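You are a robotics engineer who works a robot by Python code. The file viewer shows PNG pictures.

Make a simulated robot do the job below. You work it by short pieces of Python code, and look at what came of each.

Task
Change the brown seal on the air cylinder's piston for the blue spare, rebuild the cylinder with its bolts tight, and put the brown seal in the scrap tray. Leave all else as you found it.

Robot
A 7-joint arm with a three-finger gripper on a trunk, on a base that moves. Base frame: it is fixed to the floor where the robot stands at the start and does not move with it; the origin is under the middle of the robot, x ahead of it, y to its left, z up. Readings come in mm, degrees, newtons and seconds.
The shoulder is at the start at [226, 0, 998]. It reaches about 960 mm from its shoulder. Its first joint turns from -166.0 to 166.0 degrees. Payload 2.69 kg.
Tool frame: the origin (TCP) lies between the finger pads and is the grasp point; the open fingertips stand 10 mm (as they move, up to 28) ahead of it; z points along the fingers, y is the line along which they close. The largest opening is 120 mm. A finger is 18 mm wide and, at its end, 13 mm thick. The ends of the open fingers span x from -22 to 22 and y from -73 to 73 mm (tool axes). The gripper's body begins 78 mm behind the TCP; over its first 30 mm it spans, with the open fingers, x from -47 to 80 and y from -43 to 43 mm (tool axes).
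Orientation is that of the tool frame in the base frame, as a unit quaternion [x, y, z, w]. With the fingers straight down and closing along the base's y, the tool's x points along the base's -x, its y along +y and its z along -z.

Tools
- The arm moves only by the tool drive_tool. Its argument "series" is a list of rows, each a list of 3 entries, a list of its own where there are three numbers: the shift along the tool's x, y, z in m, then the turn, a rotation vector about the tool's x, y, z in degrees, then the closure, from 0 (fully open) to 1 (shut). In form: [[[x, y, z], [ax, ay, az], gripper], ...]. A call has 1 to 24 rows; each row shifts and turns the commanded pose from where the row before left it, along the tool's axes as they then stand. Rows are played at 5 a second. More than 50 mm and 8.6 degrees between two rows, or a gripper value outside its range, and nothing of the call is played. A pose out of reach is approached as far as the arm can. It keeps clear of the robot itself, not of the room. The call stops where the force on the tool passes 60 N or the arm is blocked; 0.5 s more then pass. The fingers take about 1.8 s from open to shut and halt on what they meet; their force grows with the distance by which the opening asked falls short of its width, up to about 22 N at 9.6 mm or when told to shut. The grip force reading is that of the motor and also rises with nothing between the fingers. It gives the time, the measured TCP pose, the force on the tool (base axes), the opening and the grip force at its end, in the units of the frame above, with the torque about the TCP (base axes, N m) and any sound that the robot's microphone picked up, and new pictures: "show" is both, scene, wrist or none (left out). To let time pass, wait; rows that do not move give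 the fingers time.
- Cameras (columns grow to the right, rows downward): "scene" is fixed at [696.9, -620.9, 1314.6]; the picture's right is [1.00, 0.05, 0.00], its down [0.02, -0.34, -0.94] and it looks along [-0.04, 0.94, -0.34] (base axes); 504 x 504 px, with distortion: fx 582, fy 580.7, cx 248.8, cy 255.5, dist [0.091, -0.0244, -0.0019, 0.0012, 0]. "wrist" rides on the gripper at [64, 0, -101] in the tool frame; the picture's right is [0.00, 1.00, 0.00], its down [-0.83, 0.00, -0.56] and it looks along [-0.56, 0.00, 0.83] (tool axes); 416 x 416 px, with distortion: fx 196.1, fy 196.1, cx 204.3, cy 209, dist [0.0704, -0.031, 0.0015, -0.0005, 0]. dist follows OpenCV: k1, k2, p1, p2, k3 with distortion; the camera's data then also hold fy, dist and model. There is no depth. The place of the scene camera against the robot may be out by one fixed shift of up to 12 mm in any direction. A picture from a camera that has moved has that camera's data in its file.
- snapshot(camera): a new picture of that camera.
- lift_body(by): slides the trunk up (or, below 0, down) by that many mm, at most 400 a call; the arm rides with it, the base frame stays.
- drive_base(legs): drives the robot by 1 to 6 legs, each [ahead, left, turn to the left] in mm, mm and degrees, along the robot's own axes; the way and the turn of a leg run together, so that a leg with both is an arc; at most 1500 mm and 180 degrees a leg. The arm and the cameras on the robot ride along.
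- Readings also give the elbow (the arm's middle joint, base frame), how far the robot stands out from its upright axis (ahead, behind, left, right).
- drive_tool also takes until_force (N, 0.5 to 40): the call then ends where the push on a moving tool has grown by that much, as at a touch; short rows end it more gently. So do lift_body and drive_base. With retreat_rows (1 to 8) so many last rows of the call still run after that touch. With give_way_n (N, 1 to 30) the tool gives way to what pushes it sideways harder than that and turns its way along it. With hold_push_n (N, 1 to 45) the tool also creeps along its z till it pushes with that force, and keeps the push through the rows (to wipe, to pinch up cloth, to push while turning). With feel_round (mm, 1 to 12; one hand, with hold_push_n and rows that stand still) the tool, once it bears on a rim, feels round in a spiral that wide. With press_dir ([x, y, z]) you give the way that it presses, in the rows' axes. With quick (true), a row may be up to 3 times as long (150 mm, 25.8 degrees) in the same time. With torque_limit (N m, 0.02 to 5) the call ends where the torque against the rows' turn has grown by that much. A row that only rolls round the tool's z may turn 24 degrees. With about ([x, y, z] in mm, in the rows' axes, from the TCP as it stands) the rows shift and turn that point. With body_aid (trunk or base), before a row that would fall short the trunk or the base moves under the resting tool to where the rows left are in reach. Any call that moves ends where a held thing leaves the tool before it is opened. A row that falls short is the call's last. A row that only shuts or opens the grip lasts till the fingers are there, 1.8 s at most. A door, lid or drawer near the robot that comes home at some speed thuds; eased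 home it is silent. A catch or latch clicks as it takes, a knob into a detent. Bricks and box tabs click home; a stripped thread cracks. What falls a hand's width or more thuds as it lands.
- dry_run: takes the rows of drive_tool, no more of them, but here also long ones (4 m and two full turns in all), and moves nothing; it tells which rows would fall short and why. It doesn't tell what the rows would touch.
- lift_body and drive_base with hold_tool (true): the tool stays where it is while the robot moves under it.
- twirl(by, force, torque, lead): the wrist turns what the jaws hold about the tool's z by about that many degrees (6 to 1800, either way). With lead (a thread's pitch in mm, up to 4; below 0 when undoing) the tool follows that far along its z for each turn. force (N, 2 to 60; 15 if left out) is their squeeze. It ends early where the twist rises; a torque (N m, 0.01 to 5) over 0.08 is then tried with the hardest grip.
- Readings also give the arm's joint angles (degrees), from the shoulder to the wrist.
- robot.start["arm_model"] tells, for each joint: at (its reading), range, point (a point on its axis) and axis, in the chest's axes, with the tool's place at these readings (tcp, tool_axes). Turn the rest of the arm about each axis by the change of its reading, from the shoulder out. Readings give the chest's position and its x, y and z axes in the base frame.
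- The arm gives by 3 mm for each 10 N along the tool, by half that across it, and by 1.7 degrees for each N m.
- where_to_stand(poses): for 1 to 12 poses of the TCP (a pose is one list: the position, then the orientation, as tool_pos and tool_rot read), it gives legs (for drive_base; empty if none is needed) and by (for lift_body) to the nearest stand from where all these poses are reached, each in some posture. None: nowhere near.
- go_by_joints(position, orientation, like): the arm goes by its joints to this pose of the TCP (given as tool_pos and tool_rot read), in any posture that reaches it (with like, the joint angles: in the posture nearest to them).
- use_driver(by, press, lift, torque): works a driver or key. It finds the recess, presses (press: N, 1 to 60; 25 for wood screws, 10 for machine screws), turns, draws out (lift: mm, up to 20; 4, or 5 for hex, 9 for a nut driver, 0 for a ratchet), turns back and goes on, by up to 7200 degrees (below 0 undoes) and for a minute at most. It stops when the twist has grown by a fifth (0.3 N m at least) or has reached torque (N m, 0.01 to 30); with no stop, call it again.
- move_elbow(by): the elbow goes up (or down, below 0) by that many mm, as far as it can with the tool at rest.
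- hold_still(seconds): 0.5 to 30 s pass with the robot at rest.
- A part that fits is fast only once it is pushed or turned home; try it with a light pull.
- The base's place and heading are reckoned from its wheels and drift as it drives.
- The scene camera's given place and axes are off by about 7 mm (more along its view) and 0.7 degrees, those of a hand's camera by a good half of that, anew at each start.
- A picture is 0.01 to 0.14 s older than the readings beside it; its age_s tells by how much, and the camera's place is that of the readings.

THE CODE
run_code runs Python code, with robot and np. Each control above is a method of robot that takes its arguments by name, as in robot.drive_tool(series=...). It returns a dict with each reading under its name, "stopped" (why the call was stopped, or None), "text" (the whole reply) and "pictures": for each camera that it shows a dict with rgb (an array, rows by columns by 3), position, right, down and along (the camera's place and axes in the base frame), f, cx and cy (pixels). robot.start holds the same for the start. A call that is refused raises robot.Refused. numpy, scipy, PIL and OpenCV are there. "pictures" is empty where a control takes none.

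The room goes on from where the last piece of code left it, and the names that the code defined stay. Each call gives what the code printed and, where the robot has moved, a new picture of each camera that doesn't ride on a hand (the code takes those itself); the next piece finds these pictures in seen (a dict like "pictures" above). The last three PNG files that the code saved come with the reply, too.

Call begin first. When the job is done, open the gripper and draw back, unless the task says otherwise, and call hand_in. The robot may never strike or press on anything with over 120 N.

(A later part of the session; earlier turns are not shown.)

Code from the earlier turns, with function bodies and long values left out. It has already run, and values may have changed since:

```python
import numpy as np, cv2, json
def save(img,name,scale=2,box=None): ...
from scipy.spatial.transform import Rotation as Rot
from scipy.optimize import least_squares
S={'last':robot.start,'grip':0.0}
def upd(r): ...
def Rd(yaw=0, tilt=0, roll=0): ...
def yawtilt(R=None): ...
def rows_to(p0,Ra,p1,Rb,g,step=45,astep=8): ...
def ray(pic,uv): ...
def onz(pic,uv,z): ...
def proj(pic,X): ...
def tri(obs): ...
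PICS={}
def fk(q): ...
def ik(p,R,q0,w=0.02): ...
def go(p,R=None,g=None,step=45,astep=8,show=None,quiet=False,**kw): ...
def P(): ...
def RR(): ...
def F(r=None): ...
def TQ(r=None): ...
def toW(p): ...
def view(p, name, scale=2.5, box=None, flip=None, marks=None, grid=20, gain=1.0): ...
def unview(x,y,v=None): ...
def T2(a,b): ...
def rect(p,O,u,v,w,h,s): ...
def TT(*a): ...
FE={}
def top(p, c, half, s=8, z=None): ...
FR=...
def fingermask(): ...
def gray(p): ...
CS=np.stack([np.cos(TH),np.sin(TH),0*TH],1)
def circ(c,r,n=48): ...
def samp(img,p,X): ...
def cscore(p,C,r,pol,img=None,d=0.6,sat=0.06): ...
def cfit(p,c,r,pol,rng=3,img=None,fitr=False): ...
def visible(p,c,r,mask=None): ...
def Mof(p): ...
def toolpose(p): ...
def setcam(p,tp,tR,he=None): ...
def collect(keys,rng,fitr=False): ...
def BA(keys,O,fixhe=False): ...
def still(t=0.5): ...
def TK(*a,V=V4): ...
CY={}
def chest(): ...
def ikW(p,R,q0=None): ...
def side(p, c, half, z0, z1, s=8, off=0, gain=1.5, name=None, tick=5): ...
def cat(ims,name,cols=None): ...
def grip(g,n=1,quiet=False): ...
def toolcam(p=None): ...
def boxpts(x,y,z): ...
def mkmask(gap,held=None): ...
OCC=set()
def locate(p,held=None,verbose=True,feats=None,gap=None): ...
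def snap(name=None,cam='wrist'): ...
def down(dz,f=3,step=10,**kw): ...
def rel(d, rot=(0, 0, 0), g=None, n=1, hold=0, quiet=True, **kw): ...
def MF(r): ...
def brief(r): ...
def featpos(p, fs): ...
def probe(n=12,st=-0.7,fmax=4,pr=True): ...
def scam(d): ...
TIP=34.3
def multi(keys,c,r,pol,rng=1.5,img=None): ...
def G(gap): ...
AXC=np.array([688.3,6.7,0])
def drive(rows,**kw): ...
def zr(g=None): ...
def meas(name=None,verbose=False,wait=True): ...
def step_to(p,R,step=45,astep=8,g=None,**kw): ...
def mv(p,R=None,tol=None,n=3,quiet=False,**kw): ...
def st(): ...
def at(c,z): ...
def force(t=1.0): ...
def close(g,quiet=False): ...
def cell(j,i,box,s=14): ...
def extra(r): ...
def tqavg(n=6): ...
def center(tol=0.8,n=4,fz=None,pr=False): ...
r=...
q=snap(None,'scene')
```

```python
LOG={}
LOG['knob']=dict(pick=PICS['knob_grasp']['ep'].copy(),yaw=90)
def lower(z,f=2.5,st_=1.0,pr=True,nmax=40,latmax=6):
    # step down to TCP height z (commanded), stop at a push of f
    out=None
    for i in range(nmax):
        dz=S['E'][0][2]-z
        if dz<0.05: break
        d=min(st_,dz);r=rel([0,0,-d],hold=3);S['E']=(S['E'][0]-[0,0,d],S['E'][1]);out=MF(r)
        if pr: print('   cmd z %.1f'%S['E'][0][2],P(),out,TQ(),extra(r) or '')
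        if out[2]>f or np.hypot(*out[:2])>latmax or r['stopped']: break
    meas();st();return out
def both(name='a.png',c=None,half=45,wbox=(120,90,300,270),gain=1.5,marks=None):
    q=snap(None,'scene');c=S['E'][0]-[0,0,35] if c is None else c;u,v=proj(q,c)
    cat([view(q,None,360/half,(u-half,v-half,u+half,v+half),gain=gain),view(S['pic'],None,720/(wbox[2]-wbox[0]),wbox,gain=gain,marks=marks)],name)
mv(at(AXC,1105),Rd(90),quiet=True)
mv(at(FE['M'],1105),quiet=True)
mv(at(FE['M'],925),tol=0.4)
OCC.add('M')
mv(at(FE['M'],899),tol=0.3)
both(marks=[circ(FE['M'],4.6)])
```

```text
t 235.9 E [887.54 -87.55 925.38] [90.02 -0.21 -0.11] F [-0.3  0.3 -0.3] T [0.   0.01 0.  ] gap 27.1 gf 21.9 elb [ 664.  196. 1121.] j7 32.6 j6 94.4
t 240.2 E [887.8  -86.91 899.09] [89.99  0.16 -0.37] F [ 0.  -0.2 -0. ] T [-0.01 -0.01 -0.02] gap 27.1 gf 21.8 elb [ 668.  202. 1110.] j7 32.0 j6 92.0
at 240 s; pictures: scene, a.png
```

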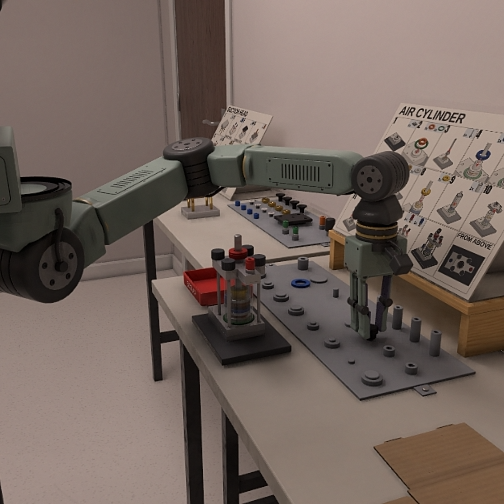

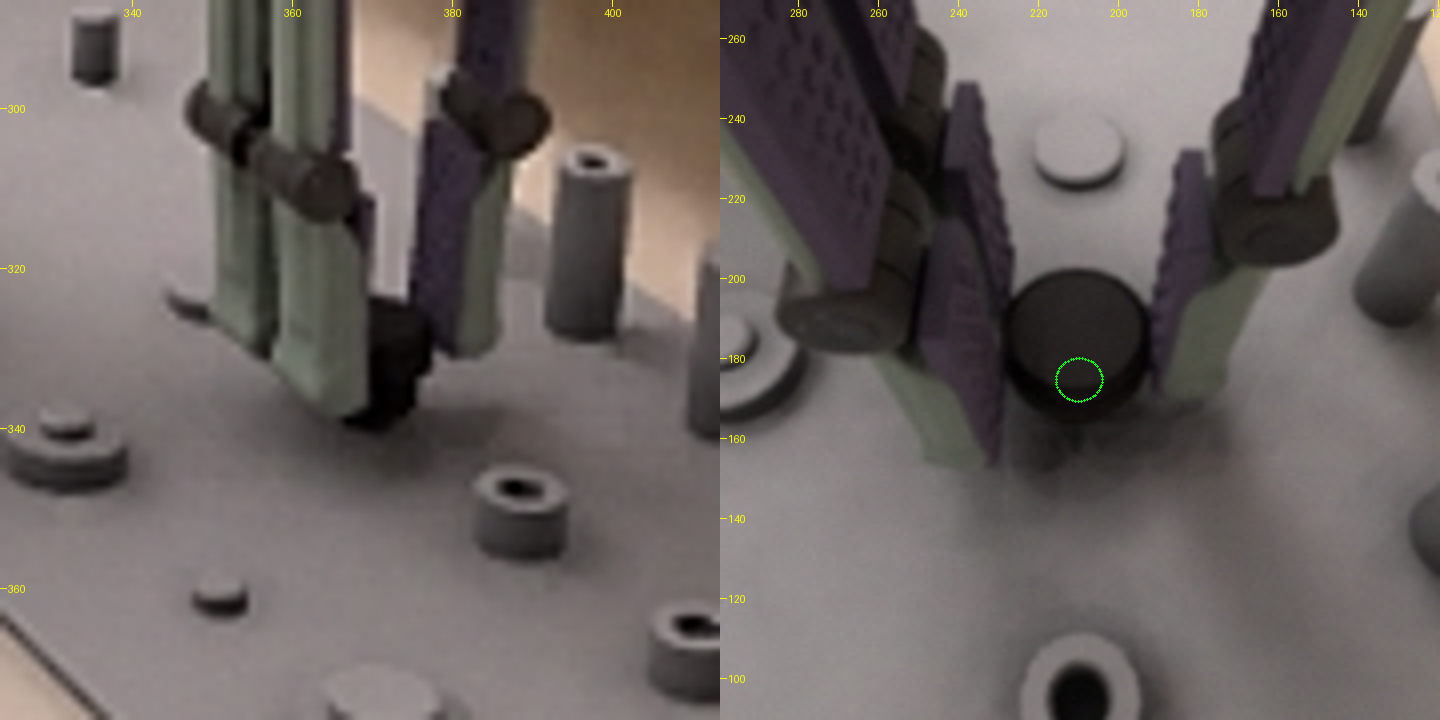

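```python
f=lower(888)
```

```text
cmd z 898.1 [885.78 -86.59 898.  ] [ 0.06  0.11 -0.03] [0.02 0.01 0.  ] 
   cmd z 897.1 [888.22 -84.69 896.2 ] [ 0.18 -0.94  0.1 ] [-0.05 -0.01 -0.02] 
   cmd z 896.1 [887.91 -86.19 895.1 ] [ 0.34 -0.4   0.31] [-0.02 -0.07  0.01] 
   cmd z 895.1 [886.43 -86.1  893.8 ] [-0.12  0.23 -0.27] [-0.03 -0.01  0.  ] 
   cmd z 894.1 [886.43 -86.1  893.7 ] [0.45 0.01 1.94] [-0.    0.02  0.01] 
   cmd z 893.1 [886.24 -86.02 893.7 ] [ 2.32 -1.2   2.53] [-0.01 -0.06  0.01] 
t 246.1 E [887.85 -86.59 894.33] [89.99  0.34 -0.42] F [ 2.6 -0.6  2.5] T [-0.03 -0.07  0.  ] gap 27.1 gf 21.7 elb [ 665.  202. 1107.] j7 31.9 j6 91.4
at 246 s; pictures: scene
```

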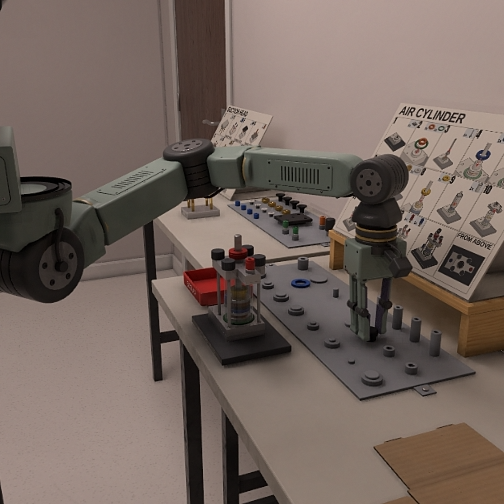

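```python
def seat(z,f=2.5,st_=0.8,pr=True,nmax=40,lat=0.9,f0=0.0):
    # lower, following side forces; ends at a push of f with little side force, or at commanded height z
    out=MF(drive([zr()]*4));n=0
    for i in range(nmax):
        h=np.hypot(*out[:2]);d=np.zeros(3)
        if h>lat: d[:2]=out[:2]/h*min(0.5,max(0.15,h/6))
        if out[2]-f0<f:
            if S['E'][0][2]-z<0.05 and h<=lat: break
            d[2]=-max(0,min(st_ if h<3 else 0.2,S['E'][0][2]-z))
        elif h<=lat:
            n+=1
            if n>=2: break
        elif out[2]-f0>f+3: d[2]=0.4
        r=rel(d,hold=3);S['E']=(S['E'][0]+d,S['E'][1]);out=MF(r)
        if pr: print('   cmd',S['E'][0],'z',P()[2],'F',out,extra(r) or '')
        if r['stopped']: break
    meas();st();return out
f=seat(886)
both(marks=[circ(FE['M'],4.6)])
```

```text
cmd [888.19 -86.77 893.53] z 893.7 F [ 0.91 -0.36  4.61] 
   cmd [888.34 -86.83 893.53] z 893.7 F [ 0.27 -0.24  4.39] 
   cmd [888.34 -86.83 893.53] z 893.7 F [ 0.28 -0.    4.32] 
t 250.2 E [887.86 -86.75 894.18] [89.96  0.16 -0.33] F [ 0.2 -0.4  4.4] T [ 0.02  0.03 -0.01] gap 27.1 gf 21.6 elb [ 666.  203. 1111.] j7 31.9 j6 91.6
at 250 s; pictures: scene, a.png
```

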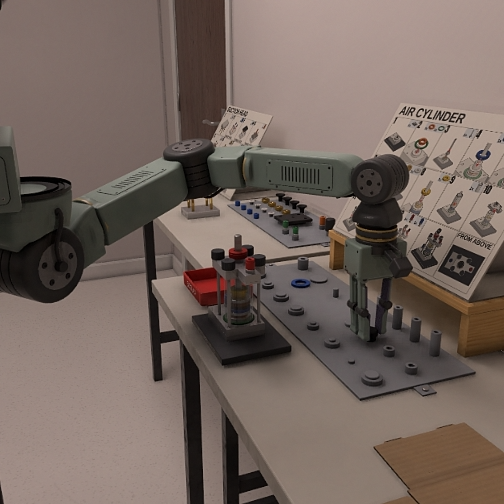

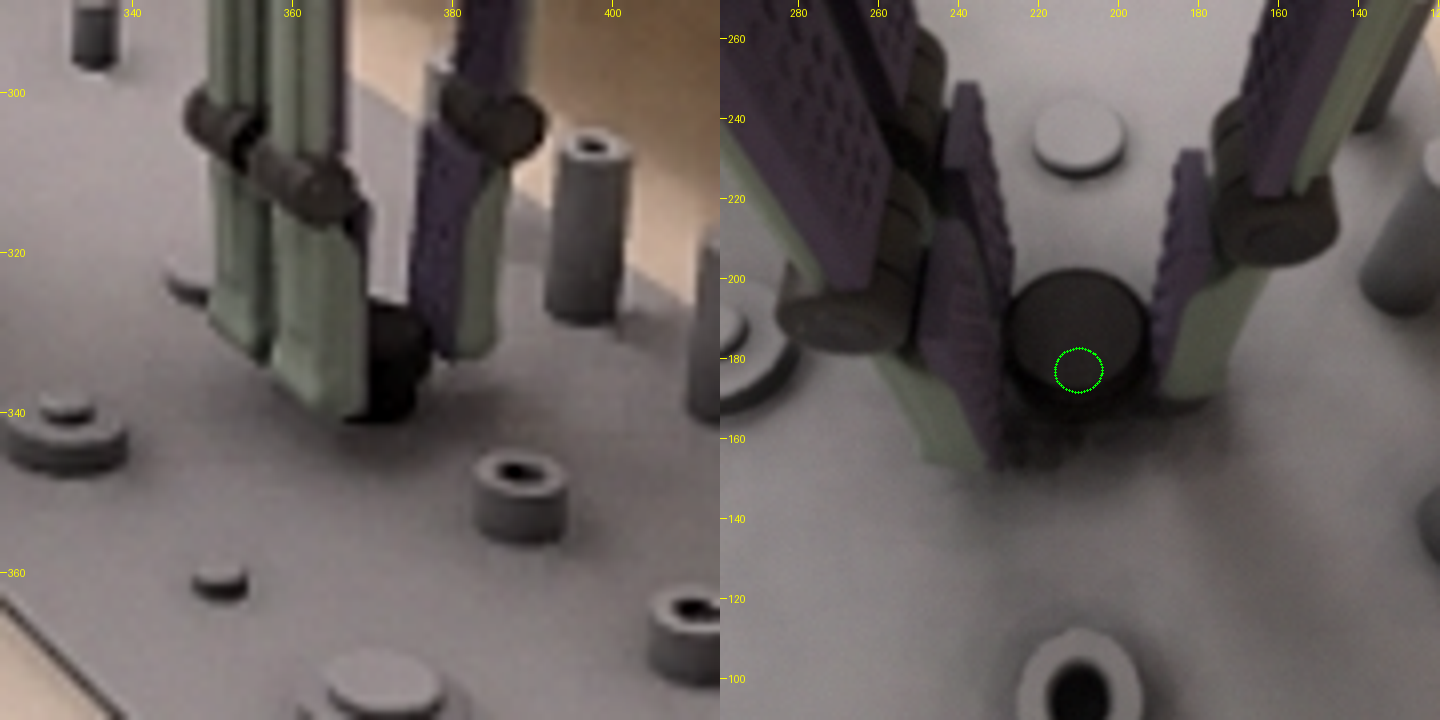

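```python
r=rel([0,0,1.5],hold=3);print(MF(r))
for d in ([0.7,0,0],[0.7,0,0],[-1.4,0,0],[-0.7,0,0],[-0.7,0,0],[1.4,0,0],[0,0.7,0],[0,0.7,0],[0,-1.4,0],[0,-0.7,0],[0,-0.7,0],[0,1.4,0]):
    r=rel(d,hold=3);f=MF(r);meas(wait=False);print(d,S['E'][0],f)
```

```text
[ 0.29 -0.04  0.53]
[0.7, 0, 0] [888.76 -87.14 894.29] [-0.5  -0.22  0.04]
[0.7, 0, 0] [888.8  -86.79 894.21] [-0.35 -1.39  2.23]
[-1.4, 0, 0] [888.44 -86.64 894.32] [ 1.69 -1.87  2.52]
[-0.7, 0, 0] [887.87 -86.65 894.37] [2.18 0.25 2.88]
[-0.7, 0, 0] [887.42 -86.92 894.38] [2.04 0.31 0.15]
[1.4, 0, 0] [887.62 -86.89 894.29] [ 1.18 -0.47  0.18]
[0, 0.7, 0] [887.83 -86.59 894.35] [-0.29 -2.02  0.32]
[0, 0.7, 0] [888.02 -86.48 894.36] [-0.83 -2.59  0.06]
[0, -1.4, 0] [888.08 -86.6  894.36] [-0.28 -1.46 -0.01]
[0, -0.7, 0] [887.8  -87.54 894.3 ] [ 0.1   0.06 -0.24]
[0, -0.7, 0] [887.8  -87.53 894.32] [ 0.45 -0.16  0.05]
[0, 1.4, 0] [888.07 -86.61 894.35] [-0.01 -0.31  0.18]
at 262 s; pictures: scene
```

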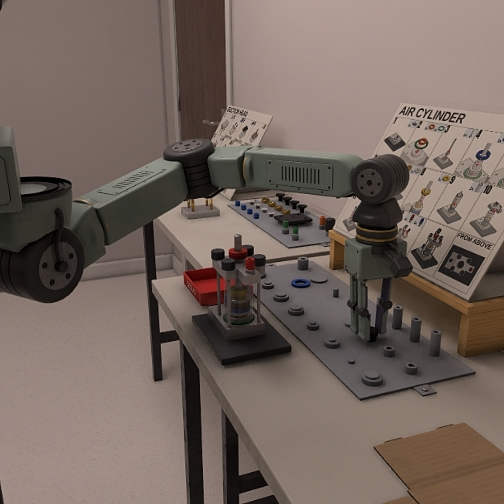

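```python
r=rel([0.1,-0.7,0],hold=3);meas();st()
f=seat(886,f=4)
```

```text
t 263.3 E [888.1  -86.63 894.36] [90.    0.16 -0.34] F [-0.1  0.3 -0.4] T [-0.02 -0.    0.01] gap 27.1 gf 22.0 elb [ 666.  201. 1109.] j7 32.0 j6 91.6
   cmd [888.1  -86.63 893.56] z 894.4 F [0.6  1.46 2.34] 
   cmd [888.2  -86.38 892.76] z 894.4 F [0.32 0.94 4.69] 
   cmd [888.25 -86.23 892.76] z 894.4 F [0.69 0.58 4.68] 
   cmd [888.25 -86.23 892.76] z 894.4 F [0.54 0.58 4.6 ] 
t 268.3 E [887.85 -87.14 894.23] [89.96  0.19 -0.29] F [0.6 0.7 4.3] T [ 0.04 -0.03 -0.05] gap 27.1 gf 22.1 elb [ 667.  202. 1108.] j7 31.9 j6 91.6
at 268 s; pictures: scene
```

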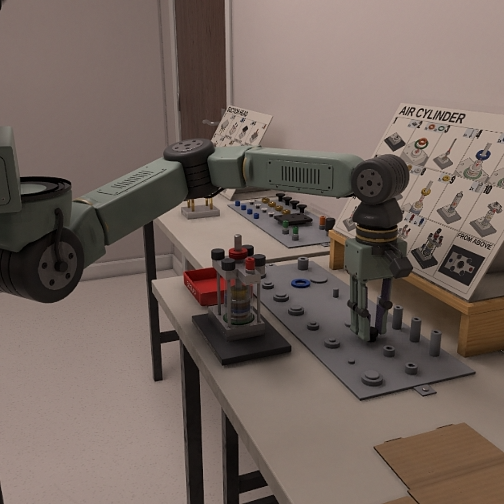

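```python
def release(gap,up=25,name=None):
    center(fz=0.8,tol=0.7,n=3)
    meas();pose=(S['E'][0].copy(),S['E'][1])
    S['grip']=G(gap);drive([zr()]);drive([zr()]*2);S['held']=None
    if name: LOG[name].update(put=pose[0],putR=pose[1])
    mv(S['E'][0]+[0,0,up],step=12,quiet=True)
    return pose
print(release(40,35,'knob')[0])
for i,y in enumerate((90,180,0)):
    mv(at(FE['M'],935),Rd(y),g=0.2,quiet=True);meas(f'e{i}',True)
print(multi(['e0','e1','e2'],at(FE['M'],868),13.5,-1))
for z in (867,870):print([cfit(PICS[k],at(FE['M'],z),12,1,1.5,fitr=True) for k in('e0','e1','e2')])
q=snap(None,'scene')
bl=np.array([880.3,173.3,856])
cat([view(q,None,12,(350,320,390,350),gain=1.6,marks=[circ(at(FE['M'],850),10.5),circ(at(FE['M'],870),13.5)]),view(q,None,12,(281,268,321,298),gain=1.6,marks=[circ(at(bl,850),18.3)])]+[top(PICS[k],at(FE['M'],870),20,9)*2.5 for k in('e0','e1','e2')]+[top(PICS[k],bl,24,7.5)*2. for k in('d1','d2','d3','d0')],'a.png',3)
```

```text
[887.73 -87.22 894.28]
loc [888.05 -86.75 935.4 ] [89.99  0.07 -0.39] corr [-0.47  0.48 -0.55] [('G', 0.02), ('K', 0.25), ('L', 0.08), ('N', 0.21), ('P3', 0.19), ('P4', 0.22)]
loc [888.82 -86.98 935.4 ] [-179.89    0.11    0.26] corr [ 0.13  0.47 -0.07] [('F', 0.02), ('P1', 0.1), ('P2', 0.04), ('P3', 0.37), ('P4', 0.14)]
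loc [889.97 -86.14 935.15] [-55.86  -0.45  -0.08] corr [ 0.25  0.2  -0.32] [('F', 0.18), ('L', 0.18), ('N', 0.11), ('P1', 0.39), ('P4', 0.39)]
(array([887.42, -86.48, 865.15]), [13.95, 14.05, 13.95], [[0.0, 0.0], [0.1, -0.0], [0.0, -0.0]])
[(array([887.39, -85.99, 867.  ]), 11.4, np.float64(0.47440606952899245)), (array([886.69, -86.49, 867.  ]), 11.35, np.float64(0.43752782175566063)), (array([887.04, -85.84, 867.  ]), 11.75, np.float64(0.2691413242425695))]
[(array([887.44, -87.14, 870.  ]), 11.200000000000001, np.float64(0.4772744211462749)), (array([887.89, -86.44, 870.  ]), 11.15, np.float64(0.44001943785146497)), (array([886.44, -84.94, 870.  ]), 11.55, np.float64(0.2706991022038681))]
at 286 s; pictures: scene, a.png
```

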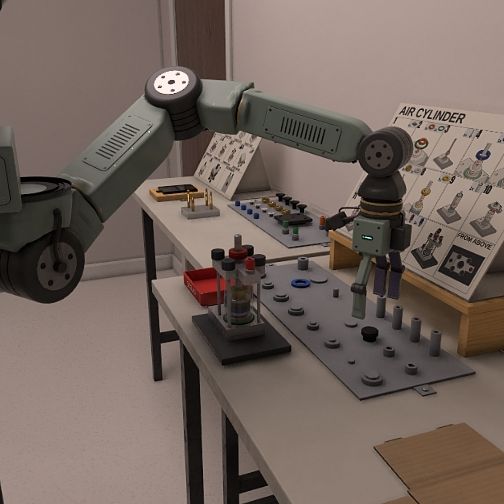

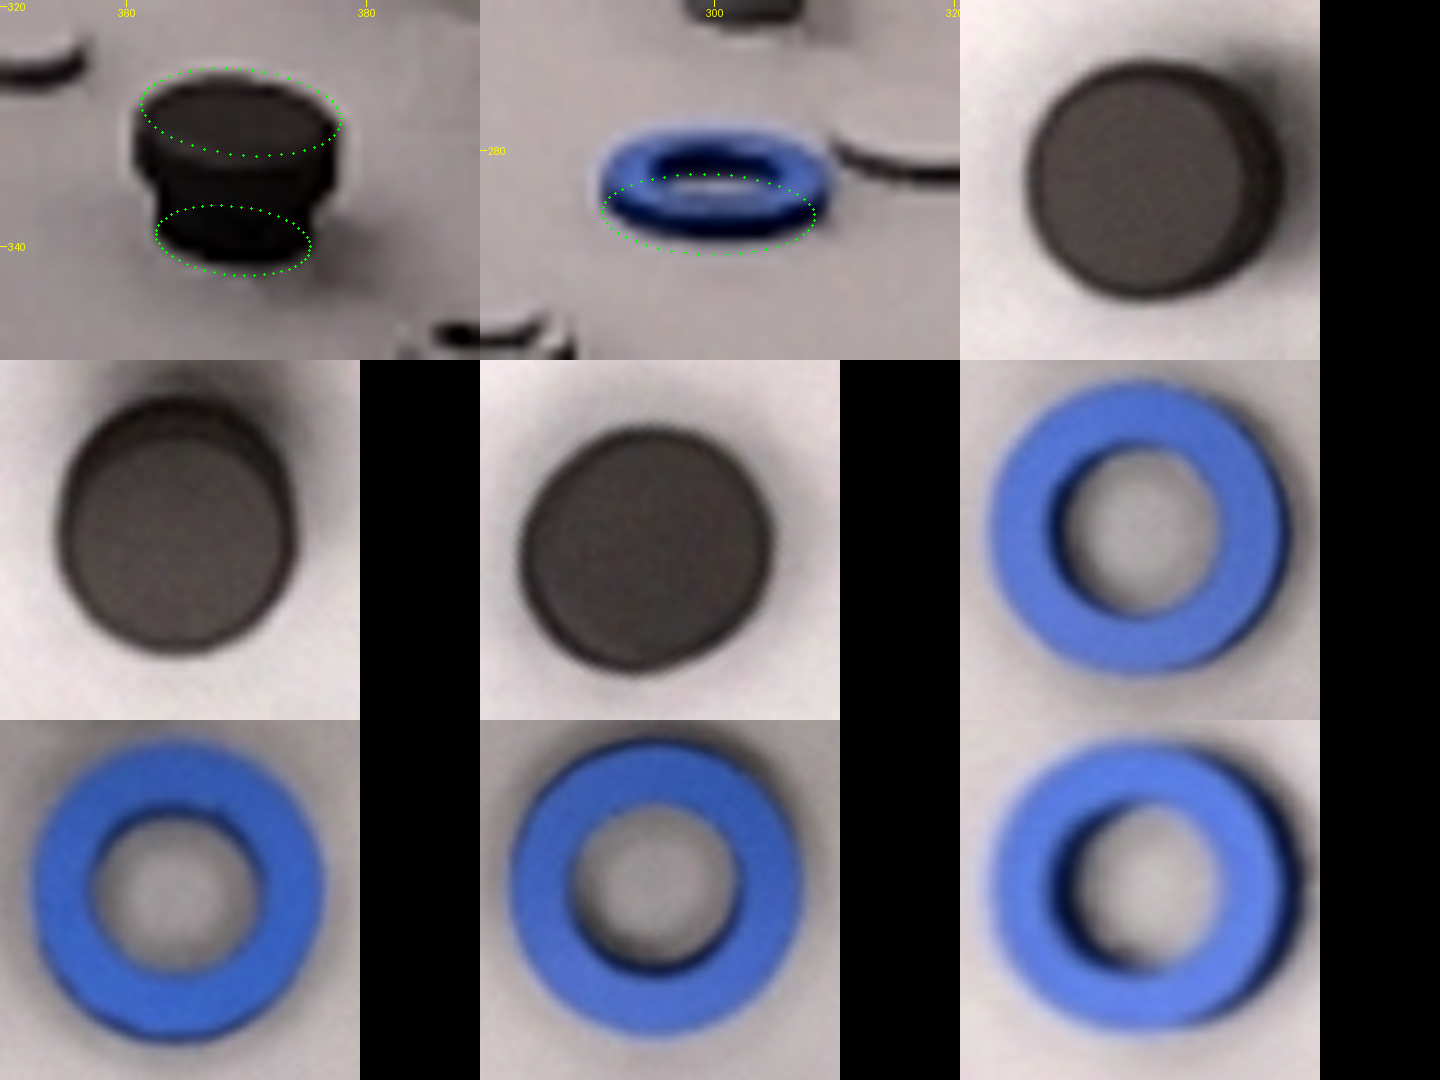

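```python
brief(S['last'])
def yawu(R):
    y=yawtilt(R)[0]
    return y+360 if y<-52 else y
_step_to=step_to
def step_to(p,R,step=45,astep=8,g=None,**kw):
    g=S['grip'] if g is None else g;S['grip']=g
    p0,Ra=S['E'];p=np.array(p,float)
    ya,yb=yawu(Ra),yawu(R);Za=Rot.from_euler('z',ya,degrees=True);Zb=Rot.from_euler('z',yb,degrees=True)
    Ta,Tb=Za.inv()*Ra,Zb.inv()*R;tv=(Ta.inv()*Tb).as_rotvec()
    n=max(1,int(np.ceil(np.linalg.norm(p-p0)/step)),int(np.ceil(np.hypot(yb-ya,np.degrees(np.linalg.norm(tv)))/astep)))
    rows=[];Rc=Ra
    for i in range(1,n+1):
        Rn=Rot.from_euler('z',ya+(yb-ya)*i/n,degrees=True)*Ta*Rot.from_rotvec(tv*i/n)
        rows.append([(Rc.inv().apply((p-p0)/n)/1000).tolist(),np.degrees((Rc.inv()*Rn).as_rotvec()).tolist(),float(g)]);Rc=Rn
    while rows:
        r=drive(rows[:24],**kw);rows=rows[24:]
        if extra(r): print(extra(r))
        if r['stopped']: brief(r);meas();return r
    S['E']=(p,R);return r
print(S['last']['text'])
meas();st()
mv(at(FE['M'],990),S['E'][1])
mv(at(FE['M'],990),Rd(200))
mv(at(FE['M'],1000),Rd(90))
```

```text
t 285.8 P [889.3 -86.9 935.6] ypr [-55.9  -0.4  -0.1] F [-0.2  0.   0. ] T [ 0.01 -0.02 -0.02] gap 95.7 gf 0.0 elb [ 633.  160. 1233.] j [-38, 124, 102, 94, 56, 78, -173]  
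time_s: 285.8
tool_pos: [852.6, 267.5, 935.6]
tool_rot: [0.283, 0.959, -0.003, -0.002]
ft_force: [0.0, -0.3, 0.7]
mean force: [-0.23, -0.05, 0.05]
ft_torque: [0.02, -0.01, -0.02]
finger_gap: 95.7
grip_force: 0.0
joint angles: [-37.5, 123.9, 102.3, 94.0, 55.7, 77.8, -172.6]
elbow: [520.6, 394.4, 1232.7]
joints allow a turn about the tool's z of: [350.0, 0.0]
trunk travel left (down, up): [-612.0, 1.0]
robot x, y, heading: [137.6, 61.2, 23.3]
stands out: [810.0, 306.0, 306.0, 306.0]
chest position: [251.1, 109.3, 1035.0]
chest axes: [[0.9181, 0.3963, 0.0], [-0.3963, 0.9181, 0.0], [0.0, 0.0, 1.0]]
t 286.3 E [889.93 -86.17 935.19] [-55.86  -0.46  -0.07] F [ 0.3 -0.2  0.1] T [0.03 0.03 0.03] gap 95.7 gf 0.1 elb [ 633.  160. 1233.] j7 -172.6 j6 77.8
t 287.7 E [887.94 -84.86 989.59] [-55.85  -0.49  -0.12] F [-0.1 -0.   0.2] T [-0.03 -0.01  0.03] gap 95.7 gf 0.1 elb [ 627.  165. 1232.] j7 -172.6 j6 85.7
t 291.4 E [888.37 -86.77 990.15] [-160.15   -0.18   -0.28] F [0.1 0.5 0.2] T [-0.04 -0.01  0.01] gap 95.7 gf 0.0 elb [ 661.  186. 1157.] j7 -75.6 j6 99.1
t 295.1 E [886.76 -88.12 999.96] [89.92  0.24  0.12] F [ 0.  -0.4  0.2] T [-0.03  0.   -0.01] gap 95.8 gf 0.0 elb [ 665.  185. 1148.] j7 33.4 j6 102.7
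at 295 s; pictures: scene
```

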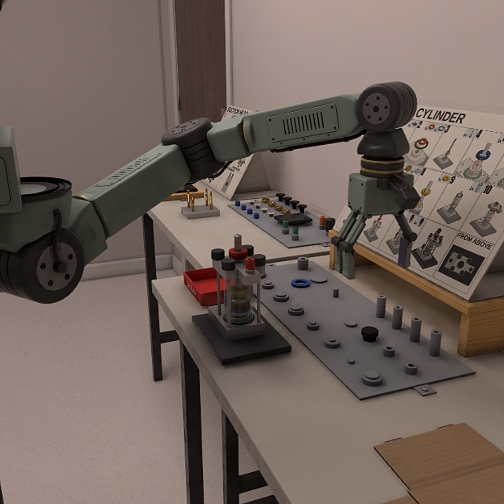

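```python
mv(at(FE['M'],1095),Rd(90),quiet=True)
for i,y in enumerate((180,90,0)):
    mv(at(AXC,1080),Rd(y),g=0.3,quiet=True);meas(f'f{i}',True)
ks=['f0','f1','f2']
cat([top(PICS[k],at(AXC,z),22,10)*1.5 for z in(1030,1004) for k in ks],'a.png',3)
q=snap(None,'scene');side(q,AXC,45,960,1050,8,name='b.png',gain=1.5)
```

```text
loc [ 692.64    6.97 1080.32] [179.71  -0.11   0.16] corr [ 1.87 -0.01  0.52] [('P1', 0.03), ('P2', 0.29)]
loc [ 685.09    6.43 1078.38] [90.44  0.01 -0.05] corr [-0.41  0.51  0.03] [('D', 0.08), ('E', 0.2), ('F', 0.07)]
loc [ 687.56    6.   1081.7 ] [-0.29 -0.14  0.03] corr [0. 0. 0.] []
at 308 s; pictures: scene, a.png, b.png
```

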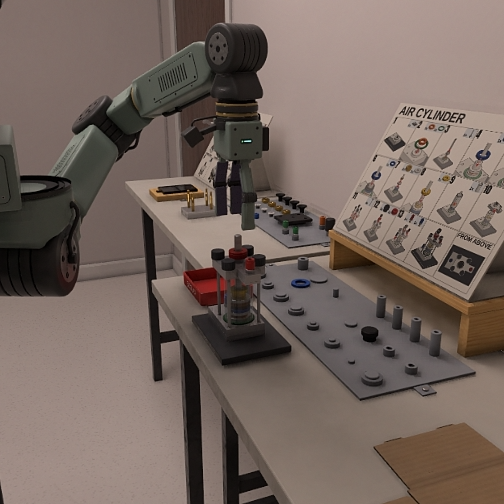

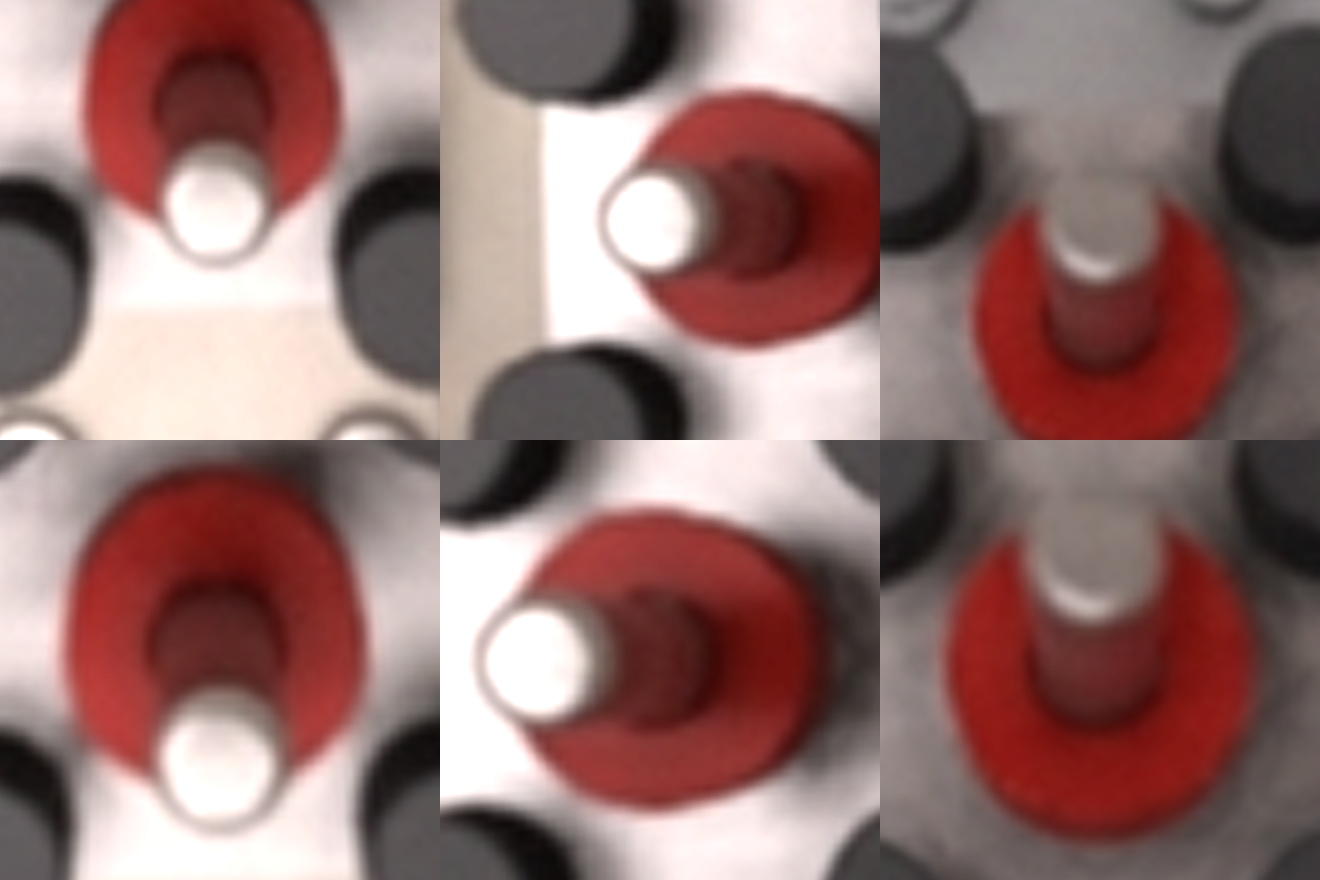

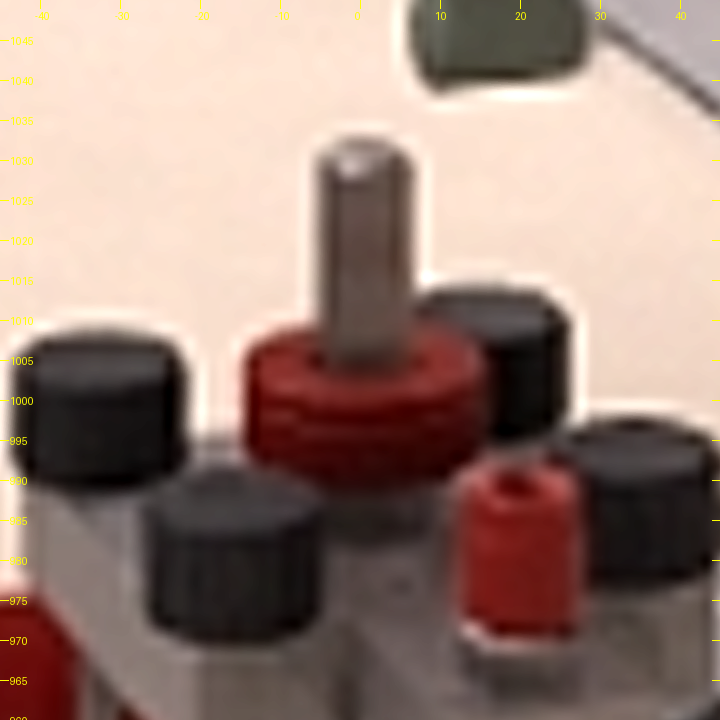

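```python
def locate(p,held=None,verbose=True,feats=None,gap=None):
    mask=mkmask(p.get('gap',120) if gap is None else gap,held);tp,tR=toolpose(p);setcam(p,tp,tR);O=[]
    for rng in (2.0,1.0):
        O=[]
        for f,(r,pol) in FR.items():
            if f in OCC or (feats and f not in feats) or not visible(p,FE[f],r,mask): continue
            dv=FE[f]-p['position'];dist=np.linalg.norm(dv)
            if -dv[2]/dist<0.55 or dist>300: continue
            if blocked(p,FE[f],r): continue
            c,rr,s=cfit(p,FE[f],r,pol,rng)
            if s>0.17: O.append((f,proj(p,c)))
        if not O: break
        X=np.array([FE[f] for f,_ in O]);U=np.array([u for _,u in O]);q=dict(p)
        def res(d):
            setcam(q,tp+d[:3],Rot.from_rotvec(np.radians(d[3:]))*tR)
            return np.r_[((np.atleast_2d(proj(q,X))-U)/0.2).ravel(),d[:3]/0.55,d[3:]/0.07]
        r=least_squares(res,np.zeros(6),loss='soft_l1',f_scale=1.5);d=r.x
        setcam(p,tp+d[:3],Rot.from_rotvec(np.radians(d[3:]))*tR)
    p['nf']=len(O)
    if verbose: print('loc',p['ep'],np.round(yawtilt(p['eR']),2),'corr',p['ep']-tp,[(f,round(float(np.linalg.norm(proj(p,FE[f])-u)),2)) for f,u in O])
    return p['ep']
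BLK={}   # upright occluders: name -> (centre, radius, z0, z1)
def blocked(p,X,r):
    a=p['position'];t=np.linspace(0.02,0.97,60)[:,None];L=a+(X-a)*t
    for c,rad,z0,z1 in BLK.values():
        m=(L[:,2]>z0)&(L[:,2]<z1)&(np.hypot(L[:,0]-c[0],L[:,1]-c[1])<rad+r*t[:,0])
        if m.any(): return True
    return False
BLK['cap']=(AXC,50,965,998);BLK['rod']=(AXC,7,880,1031);BLK['tube']=(AXC,23,880,970);BLK['knob']=(FE['M'],14,850,869)
# landmarks on the cylinder: red fitting's mouth, bolt-head tops
ks=['k0','k1','k2','f0','f1','f2','h1','knob_grasp']
for k in ks:
    PICS[k]['gap']=PICS[k].get('gap',120);locate(PICS[k],verbose=False)
mv(at(AXC,1080),Rd(90),g=G(38),tol=0.5)
mv(at(AXC,1004+TIP),step=8,until_force=3,tol=0.4)
f=lower(995+TIP,f=2.0,st_=0.7)
both(c=at(AXC,1000),half=35)
```

```text
t 314.3 E [ 686.55    6.4  1080.58] [89.82  0.07  0.08] F [-0.3 -0.3  0.2] T [ 0.01 -0.01  0.  ] gap 38.0 gf 0.0 elb [ 487.  294. 1221.] j7 30.6 j6 102.1
t 319.7 E [ 688.97    6.98 1037.13] [89.8   0.12  0.09] F [-0.1  0.1 -0.2] T [ 0.    0.01 -0.03] gap 38.1 gf 0.1 elb [ 493.  300. 1202.] j7 29.4 j6 98.2
   cmd z 1036.4 [ 689.14    8.07 1037.1 ] [ 0.14  0.1  -0.12] [0.01 0.01 0.  ] 
   cmd z 1035.7 [ 688.95    8.15 1035.9 ] [0.05 0.27 0.2 ] [-0.01 -0.01 -0.01] 
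   cmd z 1035.0 [ 689.79    6.28 1035.2 ] [-0.08 -0.06  0.18] [-0.02 -0.01  0.01] 
   cmd z 1034.3 [ 687.44    7.92 1033.9 ] [-0.02 -0.1   0.54] [-0.03 -0.01  0.  ] 
   cmd z 1033.6 [ 687.44    7.92 1033.9 ] [-0.23 -0.27  0.25] [-0.01  0.03 -0.01] 
   cmd z 1032.9 [ 689.1     6.46 1032.5 ] [ 0.21 -0.34 -0.1 ] [-0.01 -0.01  0.01] 
   cmd z 1032.2 [ 688.3     7.13 1032.6 ] [ 0.02 -0.39 -0.23] [ 0.02  0.01 -0.02] 
   cmd z 1031.5 [ 689.36    8.09 1032.4 ] [0.9  0.91 2.32] [-0.04  0.04  0.03] 
t 327.4 E [ 690.33    7.34 1032.69] [89.82  0.1   0.11] F [0.8 0.5 2.2] T [-0.05  0.05 -0.03] gap 38.1 gf 0.1 elb [ 492.  304. 1198.] j7 29.2 j6 97.7
at 327 s; pictures: scene, a.png
```

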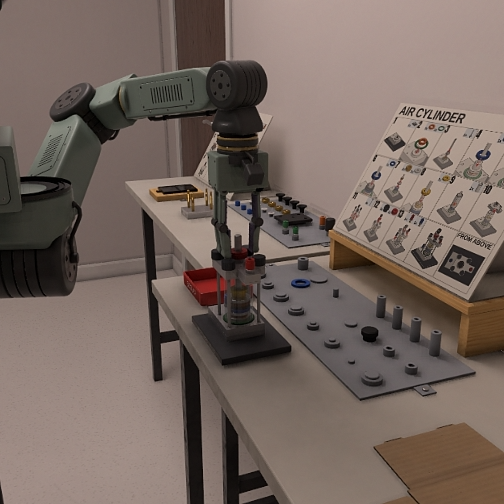

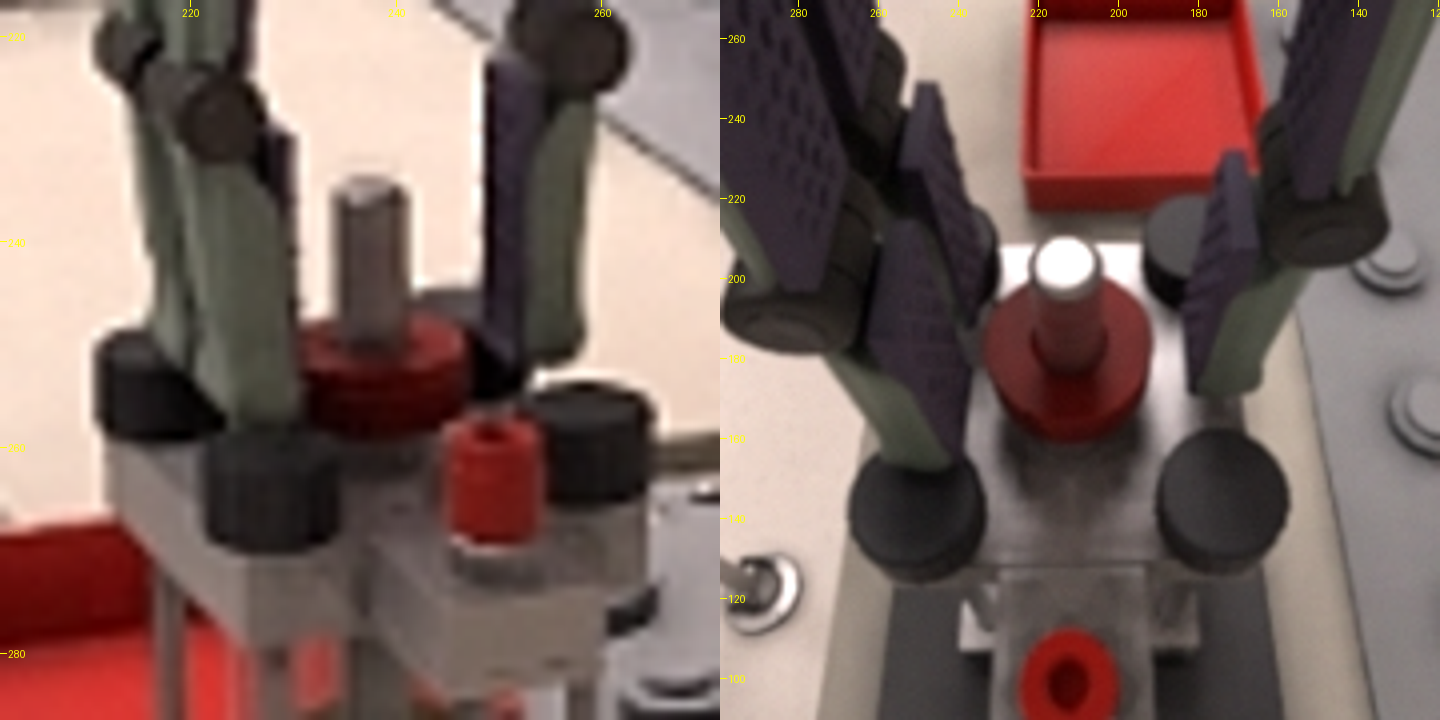

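```python
r=rel([0,0,2.2],hold=2);meas('f3')
ARC={}
def cscore(p,C,r,pol,img=None,d=0.6,sat=0.06,arc=None):
    img=gray(p) if img is None else img
    C=np.atleast_2d(C);cs=CS
    if arc is not None:
        a=C[0,:2]-p['position'][:2];a/=np.linalg.norm(a);k=CS[:,:2]@a
        cs=CS[k>-0.15] if arc=='far' else CS[k<0.15]
    C=C[:,None,:]
    g=samp(img,p,C+cs*(r-d))-samp(img,p,C+cs*(r+d));g=np.abs(g) if pol==0 else pol*g
    return (np.sign(g)*np.sqrt(np.abs(g)+1e-3)).mean(1)
def cfit(p,c,r,pol,rng=3,img=None,fitr=False,arc=None):
    if isinstance(pol,tuple): pol,arc=pol
    c=np.array(c,float)
    for rg,st_ in((rng,0.5),(0.6,0.15),(0.15,0.05)):
        a=np.arange(-rg,rg+1e-6,st_);A,B=np.meshgrid(a,a);C=c+np.stack([A.ravel(),B.ravel(),0*A.ravel()],1)
        best=None
        for rr in ([r-2*st_,r-st_,r,r+st_,r+2*st_] if fitr else [r]):
            s=cscore(p,C,rr,pol,img,arc=arc);i=s.argmax()
            if best is None or s[i]>best[0]: best=(s[i],C[i],rr)
        sc_,c,r=best
    return c,r,sc_
for n in('bNR','bNL','bFR','bFL'):
    FE[n]=CY[n].copy();FE[n][2]=998.5;FR[n]=(10.8,(-1,'far'))
FE['fit']=np.array([689.5,-46.6,1008.5]);FR['fit']=(3.1,-1)
ONCYL={'bNR','bNL','bFR','bFL','fit'}
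BLK['collar']=(AXC,15.5,994,1004)
def blocked(p,X,r,f=None):
    a=p['position'];t=np.linspace(0.02,0.97,80)[:,None];L=a+(X-a)*t
    for k,(c,rad,z0,z1) in BLK.items():
        if k==f or (f in ONCYL and k in('cap','tube')): continue
        m=(L[:,2]>z0)&(L[:,2]<z1)&(np.hypot(L[:,0]-c[0],L[:,1]-c[1])<rad+r*t[:,0])
        if m.any(): return True
    return False
def usable(p,f,mask):
    r,pol=FR[f]
    if f in OCC or not visible(p,FE[f],r-1.5,mask): return False
    dv=FE[f]-p['position'];dist=np.linalg.norm(dv)
    if -dv[2]/dist<0.55 or dist>350 or r*196/dist<2.3: return False
    return not blocked(p,FE[f],r,f)
def detect(p,mask,rng,fitr=False):
    O=[]
    for f,(r,pol) in FR.items():
        if usable(p,f,mask):
            c,rr,s=cfit(p,FE[f],r,pol,rng,fitr=fitr)
            if s>0.17: O.append((f,proj(p,c),rr))
    return O
def locate(p,held=None,verbose=True,gap=None):
    mask=mkmask(p.get('gap',120) if gap is None else gap,held);tp,tR=toolpose(p);setcam(p,tp,tR);O=[]
    for rng in (2.0,1.0):
        O=detect(p,mask,rng)
        if not O: break
        X=np.array([FE[o[0]] for o in O]);U=np.array([o[1] for o in O]);q=dict(p)
        def res(d):
            setcam(q,tp+d[:3],Rot.from_rotvec(np.radians(d[3:]))*tR)
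            return np.r_[((np.atleast_2d(proj(q,X))-U)/0.2).ravel(),d[:3]/0.55,d[3:]/0.07]
        r=least_squares(res,np.zeros(6),loss='soft_l1',f_scale=1.5);d=r.x
        setcam(p,tp+d[:3],Rot.from_rotvec(np.radians(d[3:]))*tR)
    p['nf']=len(O)
    if verbose: print('loc',p['ep'],np.round(yawtilt(p['eR']),2),'corr',p['ep']-tp,[(o[0],round(float(np.linalg.norm(proj(p,FE[o[0]])-o[1])),2)) for o in O])
    return p['ep']
def mapfit(keys,free,rng=2,fitr=False,helds={}):
    O=[];rad={}
    for k in keys:
        p=PICS[k]
        for f,u,rr in detect(p,mkmask(p.get('gap',120),helds.get(k)),rng,fitr): O.append((k,f,u));rad.setdefault(f,[]).append(rr)
    if fitr:
        for f in free:
            if f in rad: print(f,np.round(rad[f],1));FR[f]=(float(np.median(rad[f])),FR[f][1])
        return
    base={k:toolpose(PICS[k]) for k in keys};nk=len(keys)
    def un(x):
        X=dict(FE)
        for j,f in enumerate(free): X[f]=FE[f]+x[6*nk+3*j:6*nk+3*j+3]
        cams={k:setcam({a:PICS[k][a] for a in('f','fy','cx','cy','dist')},base[k][0]+x[6*i:6*i+3],Rot.from_rotvec(np.radians(x[6*i+3:6*i+6]))*base[k][1]) for i,k in enumerate(keys)}
        return X,cams
    def res(x):
        X,cams=un(x);out=[(proj(cams[k],X[f])-u)/0.2 for k,f,u in O]
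        return np.concatenate(out+[(x[:6*nk].reshape(-1,6)/np.array([.55]*3+[.07]*3)).ravel(),x[6*nk:]/5])
    r=least_squares(res,np.zeros(6*nk+3*len(free)),loss='soft_l1',f_scale=1.5);X,cams=un(r.x)
    for f in free: FE[f]=X[f];print(f,FE[f],len(rad.get(f,[])))
    for k in keys: setcam(PICS[k],cams[k]['ep'],cams[k]['eR'])
    e=np.abs(r.fun[:2*len(O)]*.2);print('n',len(O),'med',np.median(e),'max',e.max())
ks=['k0','k1','k2','f0','f1','f2','h1','knob_grasp','f3'];fr=sorted(ONCYL)
for k in ks: setcam(PICS[k],*toolpose(PICS[k]))
mapfit(ks,fr);mapfit(ks,fr,1,True);mapfit(ks,fr,1);mapfit(ks,fr,1)
print(np.mean([FE[f] for f in fr if f!='fit'],0))
for k in ks: locate(PICS[k])
```

```text
bFL [713.37  33.86 998.96] 6
bFR [714.48 -18.09 999.55] 9
bNL [661.9   32.46 999.44] 6
bNR [ 663.33  -19.68 1000.49] 7
fit [ 689.19  -46.37 1008.1 ] 7
n 48 med 0.10482877514181865 max 1.7461428483626094
bFL [11.2 11.2 10.6 11.  10.9 10.9]
bFR [11.2 11.1 10.8 12.  10.6 10.8 10.7 10.6 10.6]
bNL [11.5 10.5 10.5 10.7 10.7 10.7]
bNR [10.2 10.7 12.  10.6 10.4 12.  10.6]
fit [2.8 3.2 3.1 2.8 3.  2.9 2.8]
bFL [713.43  33.8  998.49] 6
bFR [714.46 -18.11 999.51] 9
bNL [661.94  32.4  999.62] 6
bNR [ 663.32  -19.72 1000.89] 7
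fit [ 689.2   -46.4  1008.06] 7
n 48 med 0.1069805407615263 max 1.6258541500828017
bFL [713.43  33.8  998.65] 6
bFR [714.45 -18.12 999.55] 9
bNL [661.93  32.43 999.56] 6
bNR [ 663.18  -19.62 1000.35] 7
fit [ 689.2   -46.41 1008.15] 7
n 48 med 0.101253397375487 max 1.7650410456955115
[688.25   7.12 999.53]
loc [ 714.87   -0.62 1100.05] [-179.89   -0.04   -0.07] corr [0.03 0.76 0.72] [('D', 0.17), ('E', 0.11), ('bNR', 0.11), ('bNL', 0.58), ('bFR', 0.4), ('bFL', 0.16), ('fit', 0.04)]
loc [ 701.32  -20.97 1101.33] [90.11  0.14  0.17] corr [0.17 0.15 0.11] [('bNR', 0.17), ('bNL', 0.14), ('bFR', 0.53), ('bFL', 1.28), ('fit', 0.29)]
loc [ 691.31    1.07 1099.38] [-0.03 -0.16 -0.25] corr [-0.57  0.62 -0.07] [('bNR', 1.87), ('bNL', 0.63), ('bFR', 0.4), ('bFL', 0.15), ('fit', 0.1)]
loc [ 690.75    6.7  1079.93] [179.78  -0.22   0.09] corr [-0.02 -0.28  0.13] [('bNR', 0.49), ('bNL', 0.1), ('bFR', 1.15), ('bFL', 0.43)]
loc [ 684.97    6.38 1078.58] [90.41  0.03 -0.03] corr [-0.52  0.47  0.23] [('E', 0.23), ('F', 0.09), ('bNR', 0.42), ('bNL', 0.22), ('bFR', 0.25), ('bFL', 0.14), ('fit', 0.2)]
loc [ 688.28    6.1  1081.31] [-0.28 -0.13  0.03] corr [ 0.71  0.09 -0.39] [('bNR', 0.21), ('bNL', 0.24), ('bFR', 0.13), ('bFL', 0.13)]
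loc [ 687.88    4.63 1083.73] [90.03 -0.54  0.1 ] corr [ 0.13  0.2  -0.4 ] [('E', 0.03), ('F', 0.09), ('bNR', 0.13), ('bFR', 0.18), ('fit', 0.09)]
loc [ 688.46    6.34 1064.33] [90.01 -0.07 -0.  ] corr [-0.46  0.21 -0.61] [('D', 0.16), ('E', 0.07), ('F', 0.24), ('bFR', 0.11), ('fit', 0.19)]
loc [ 689.76    7.05 1033.85] [89.79  0.11  0.15] corr [ 0.49 -0.31 -0.38] [('D', 0.17), ('E', 0.06), ('F', 0.12), ('L', 0.14), ('bFR', 0.45), ('fit', 0.21)]
at 329 s; pictures: scene
```

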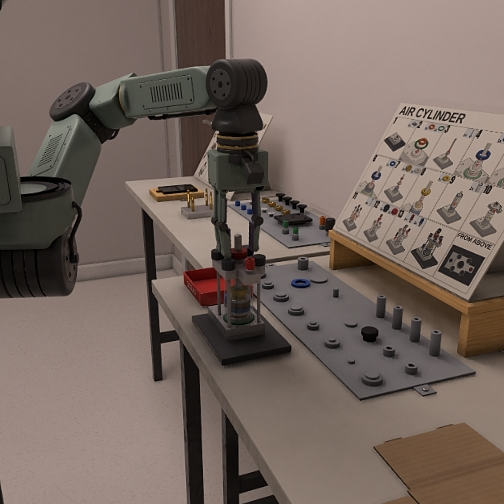

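```python
AXC=np.array([688.25,6.9,0])
mv(at(AXC,1033.6)+[0.2,0,0],Rd(90),tol=0.3)
close(G(34));close(1.0)
S['held']=(16,25,42)
print(center(pr=True,fz=0));meas('collar_grasp',True);st()
LOG['collar']=dict(pick=S['E'][0].copy(),yaw=90)
def pull(n=14,st_=0.6,fmax=14,until=None):
    peak=0
    for i in range(n):
        r=rel([0,0,st_],hold=3);f=MF(r);peak=max(peak,-f[2]);print('  ',P(),f,TQ(),r['finger_gap'],extra(r) or '')
        if np.hypot(*f[:2])>1.5: center()
        if f[2]<-fmax or (extra(r) and f[2]>-2) : break
    meas();st()
pull(8)
both(c=at(AXC,1000),half=35)
```

```text
t 332.6 E [ 687.88    6.58 1032.74] [89.92 -0.01 -0.11] F [-0.3 -0.3 -0.5] T [-0.02  0.01  0.02] gap 38.0 gf 0.0 elb [ 494.  300. 1199.] j7 29.0 j6 97.8
t 334.1 P [ 686.5    6.8 1032.5] ypr [89.8 -0.  -0.2] F [ 0.1 -0.1  0.2] T [0. 0. 0.] gap 34.4 gf 0.0 elb [ 494.  300. 1199.] j [-74, 114, 60, 126, 53, 98, 29]  
t 335.8 P [ 686.8    6.8 1032.8] ypr [90.   0.2 -0.1] F [0.9 0.3 1.2] T [ 0.04 -0.17  0.05] gap 29.5 gf 22.1 elb [ 493.  303. 1199.] j [-74, 114, 59, 126, 53, 98, 29]  
  c [0.96 0.04 1.13] [-0.03 -0.09  0.05]
  c [ 0.01  0.18 -0.15] [ 0.01 -0.12  0.07]
[ 0.01  0.18 -0.15]
loc [ 688.11    6.61 1032.97] [90.01  0.18 -0.12] corr [ 0.68  0.49 -0.15] [('D', 0.03), ('E', 0.05), ('F', 0.01), ('L', 0.07), ('bFR', 0.43), ('fit', 0.24)]
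t 338.4 E [ 688.11    6.61 1032.97] [90.01  0.18 -0.12] F [ 0.1  0.1 -0.2] T [ 0.01 -0.1   0.02] gap 29.5 gf 22.0 elb [ 492.  306. 1196.] j7 28.9 j6 97.7
   [ 686.75    6.81 1032.8 ] [-0.82  0.28 -3.03] [-0.02 -0.13 -0.01] 29.5 
   [ 686.75    6.81 1032.8 ] [-1.69 -2.15 -5.1 ] [-0.05 -0.13 -0.01] 29.5 
   [ 686.71    6.71 1032.9 ] [ 0.35  1.88 -5.94] [ 0.04 -0.14  0.04] 29.5 
   [ 686.75    6.81 1032.9 ] [-1.15 -0.08 -6.18] [ 0.   -0.1   0.03] 29.5 
   [ 687.39    7.29 1036.9 ] [ 0.21 -0.1   0.02] [-0.02  0.01 -0.01] 29.5 ['heard: pop']
t 351.8 E [ 688.47    6.67 1036.44] [89.93 -0.05 -0.13] F [0.  0.5 0.2] T [ 0.01 -0.01  0.  ] gap 29.5 gf 22.6 elb [ 491.  302. 1201.] j7 29.1 j6 98.1
at 352 s; pictures: scene, a.png
```

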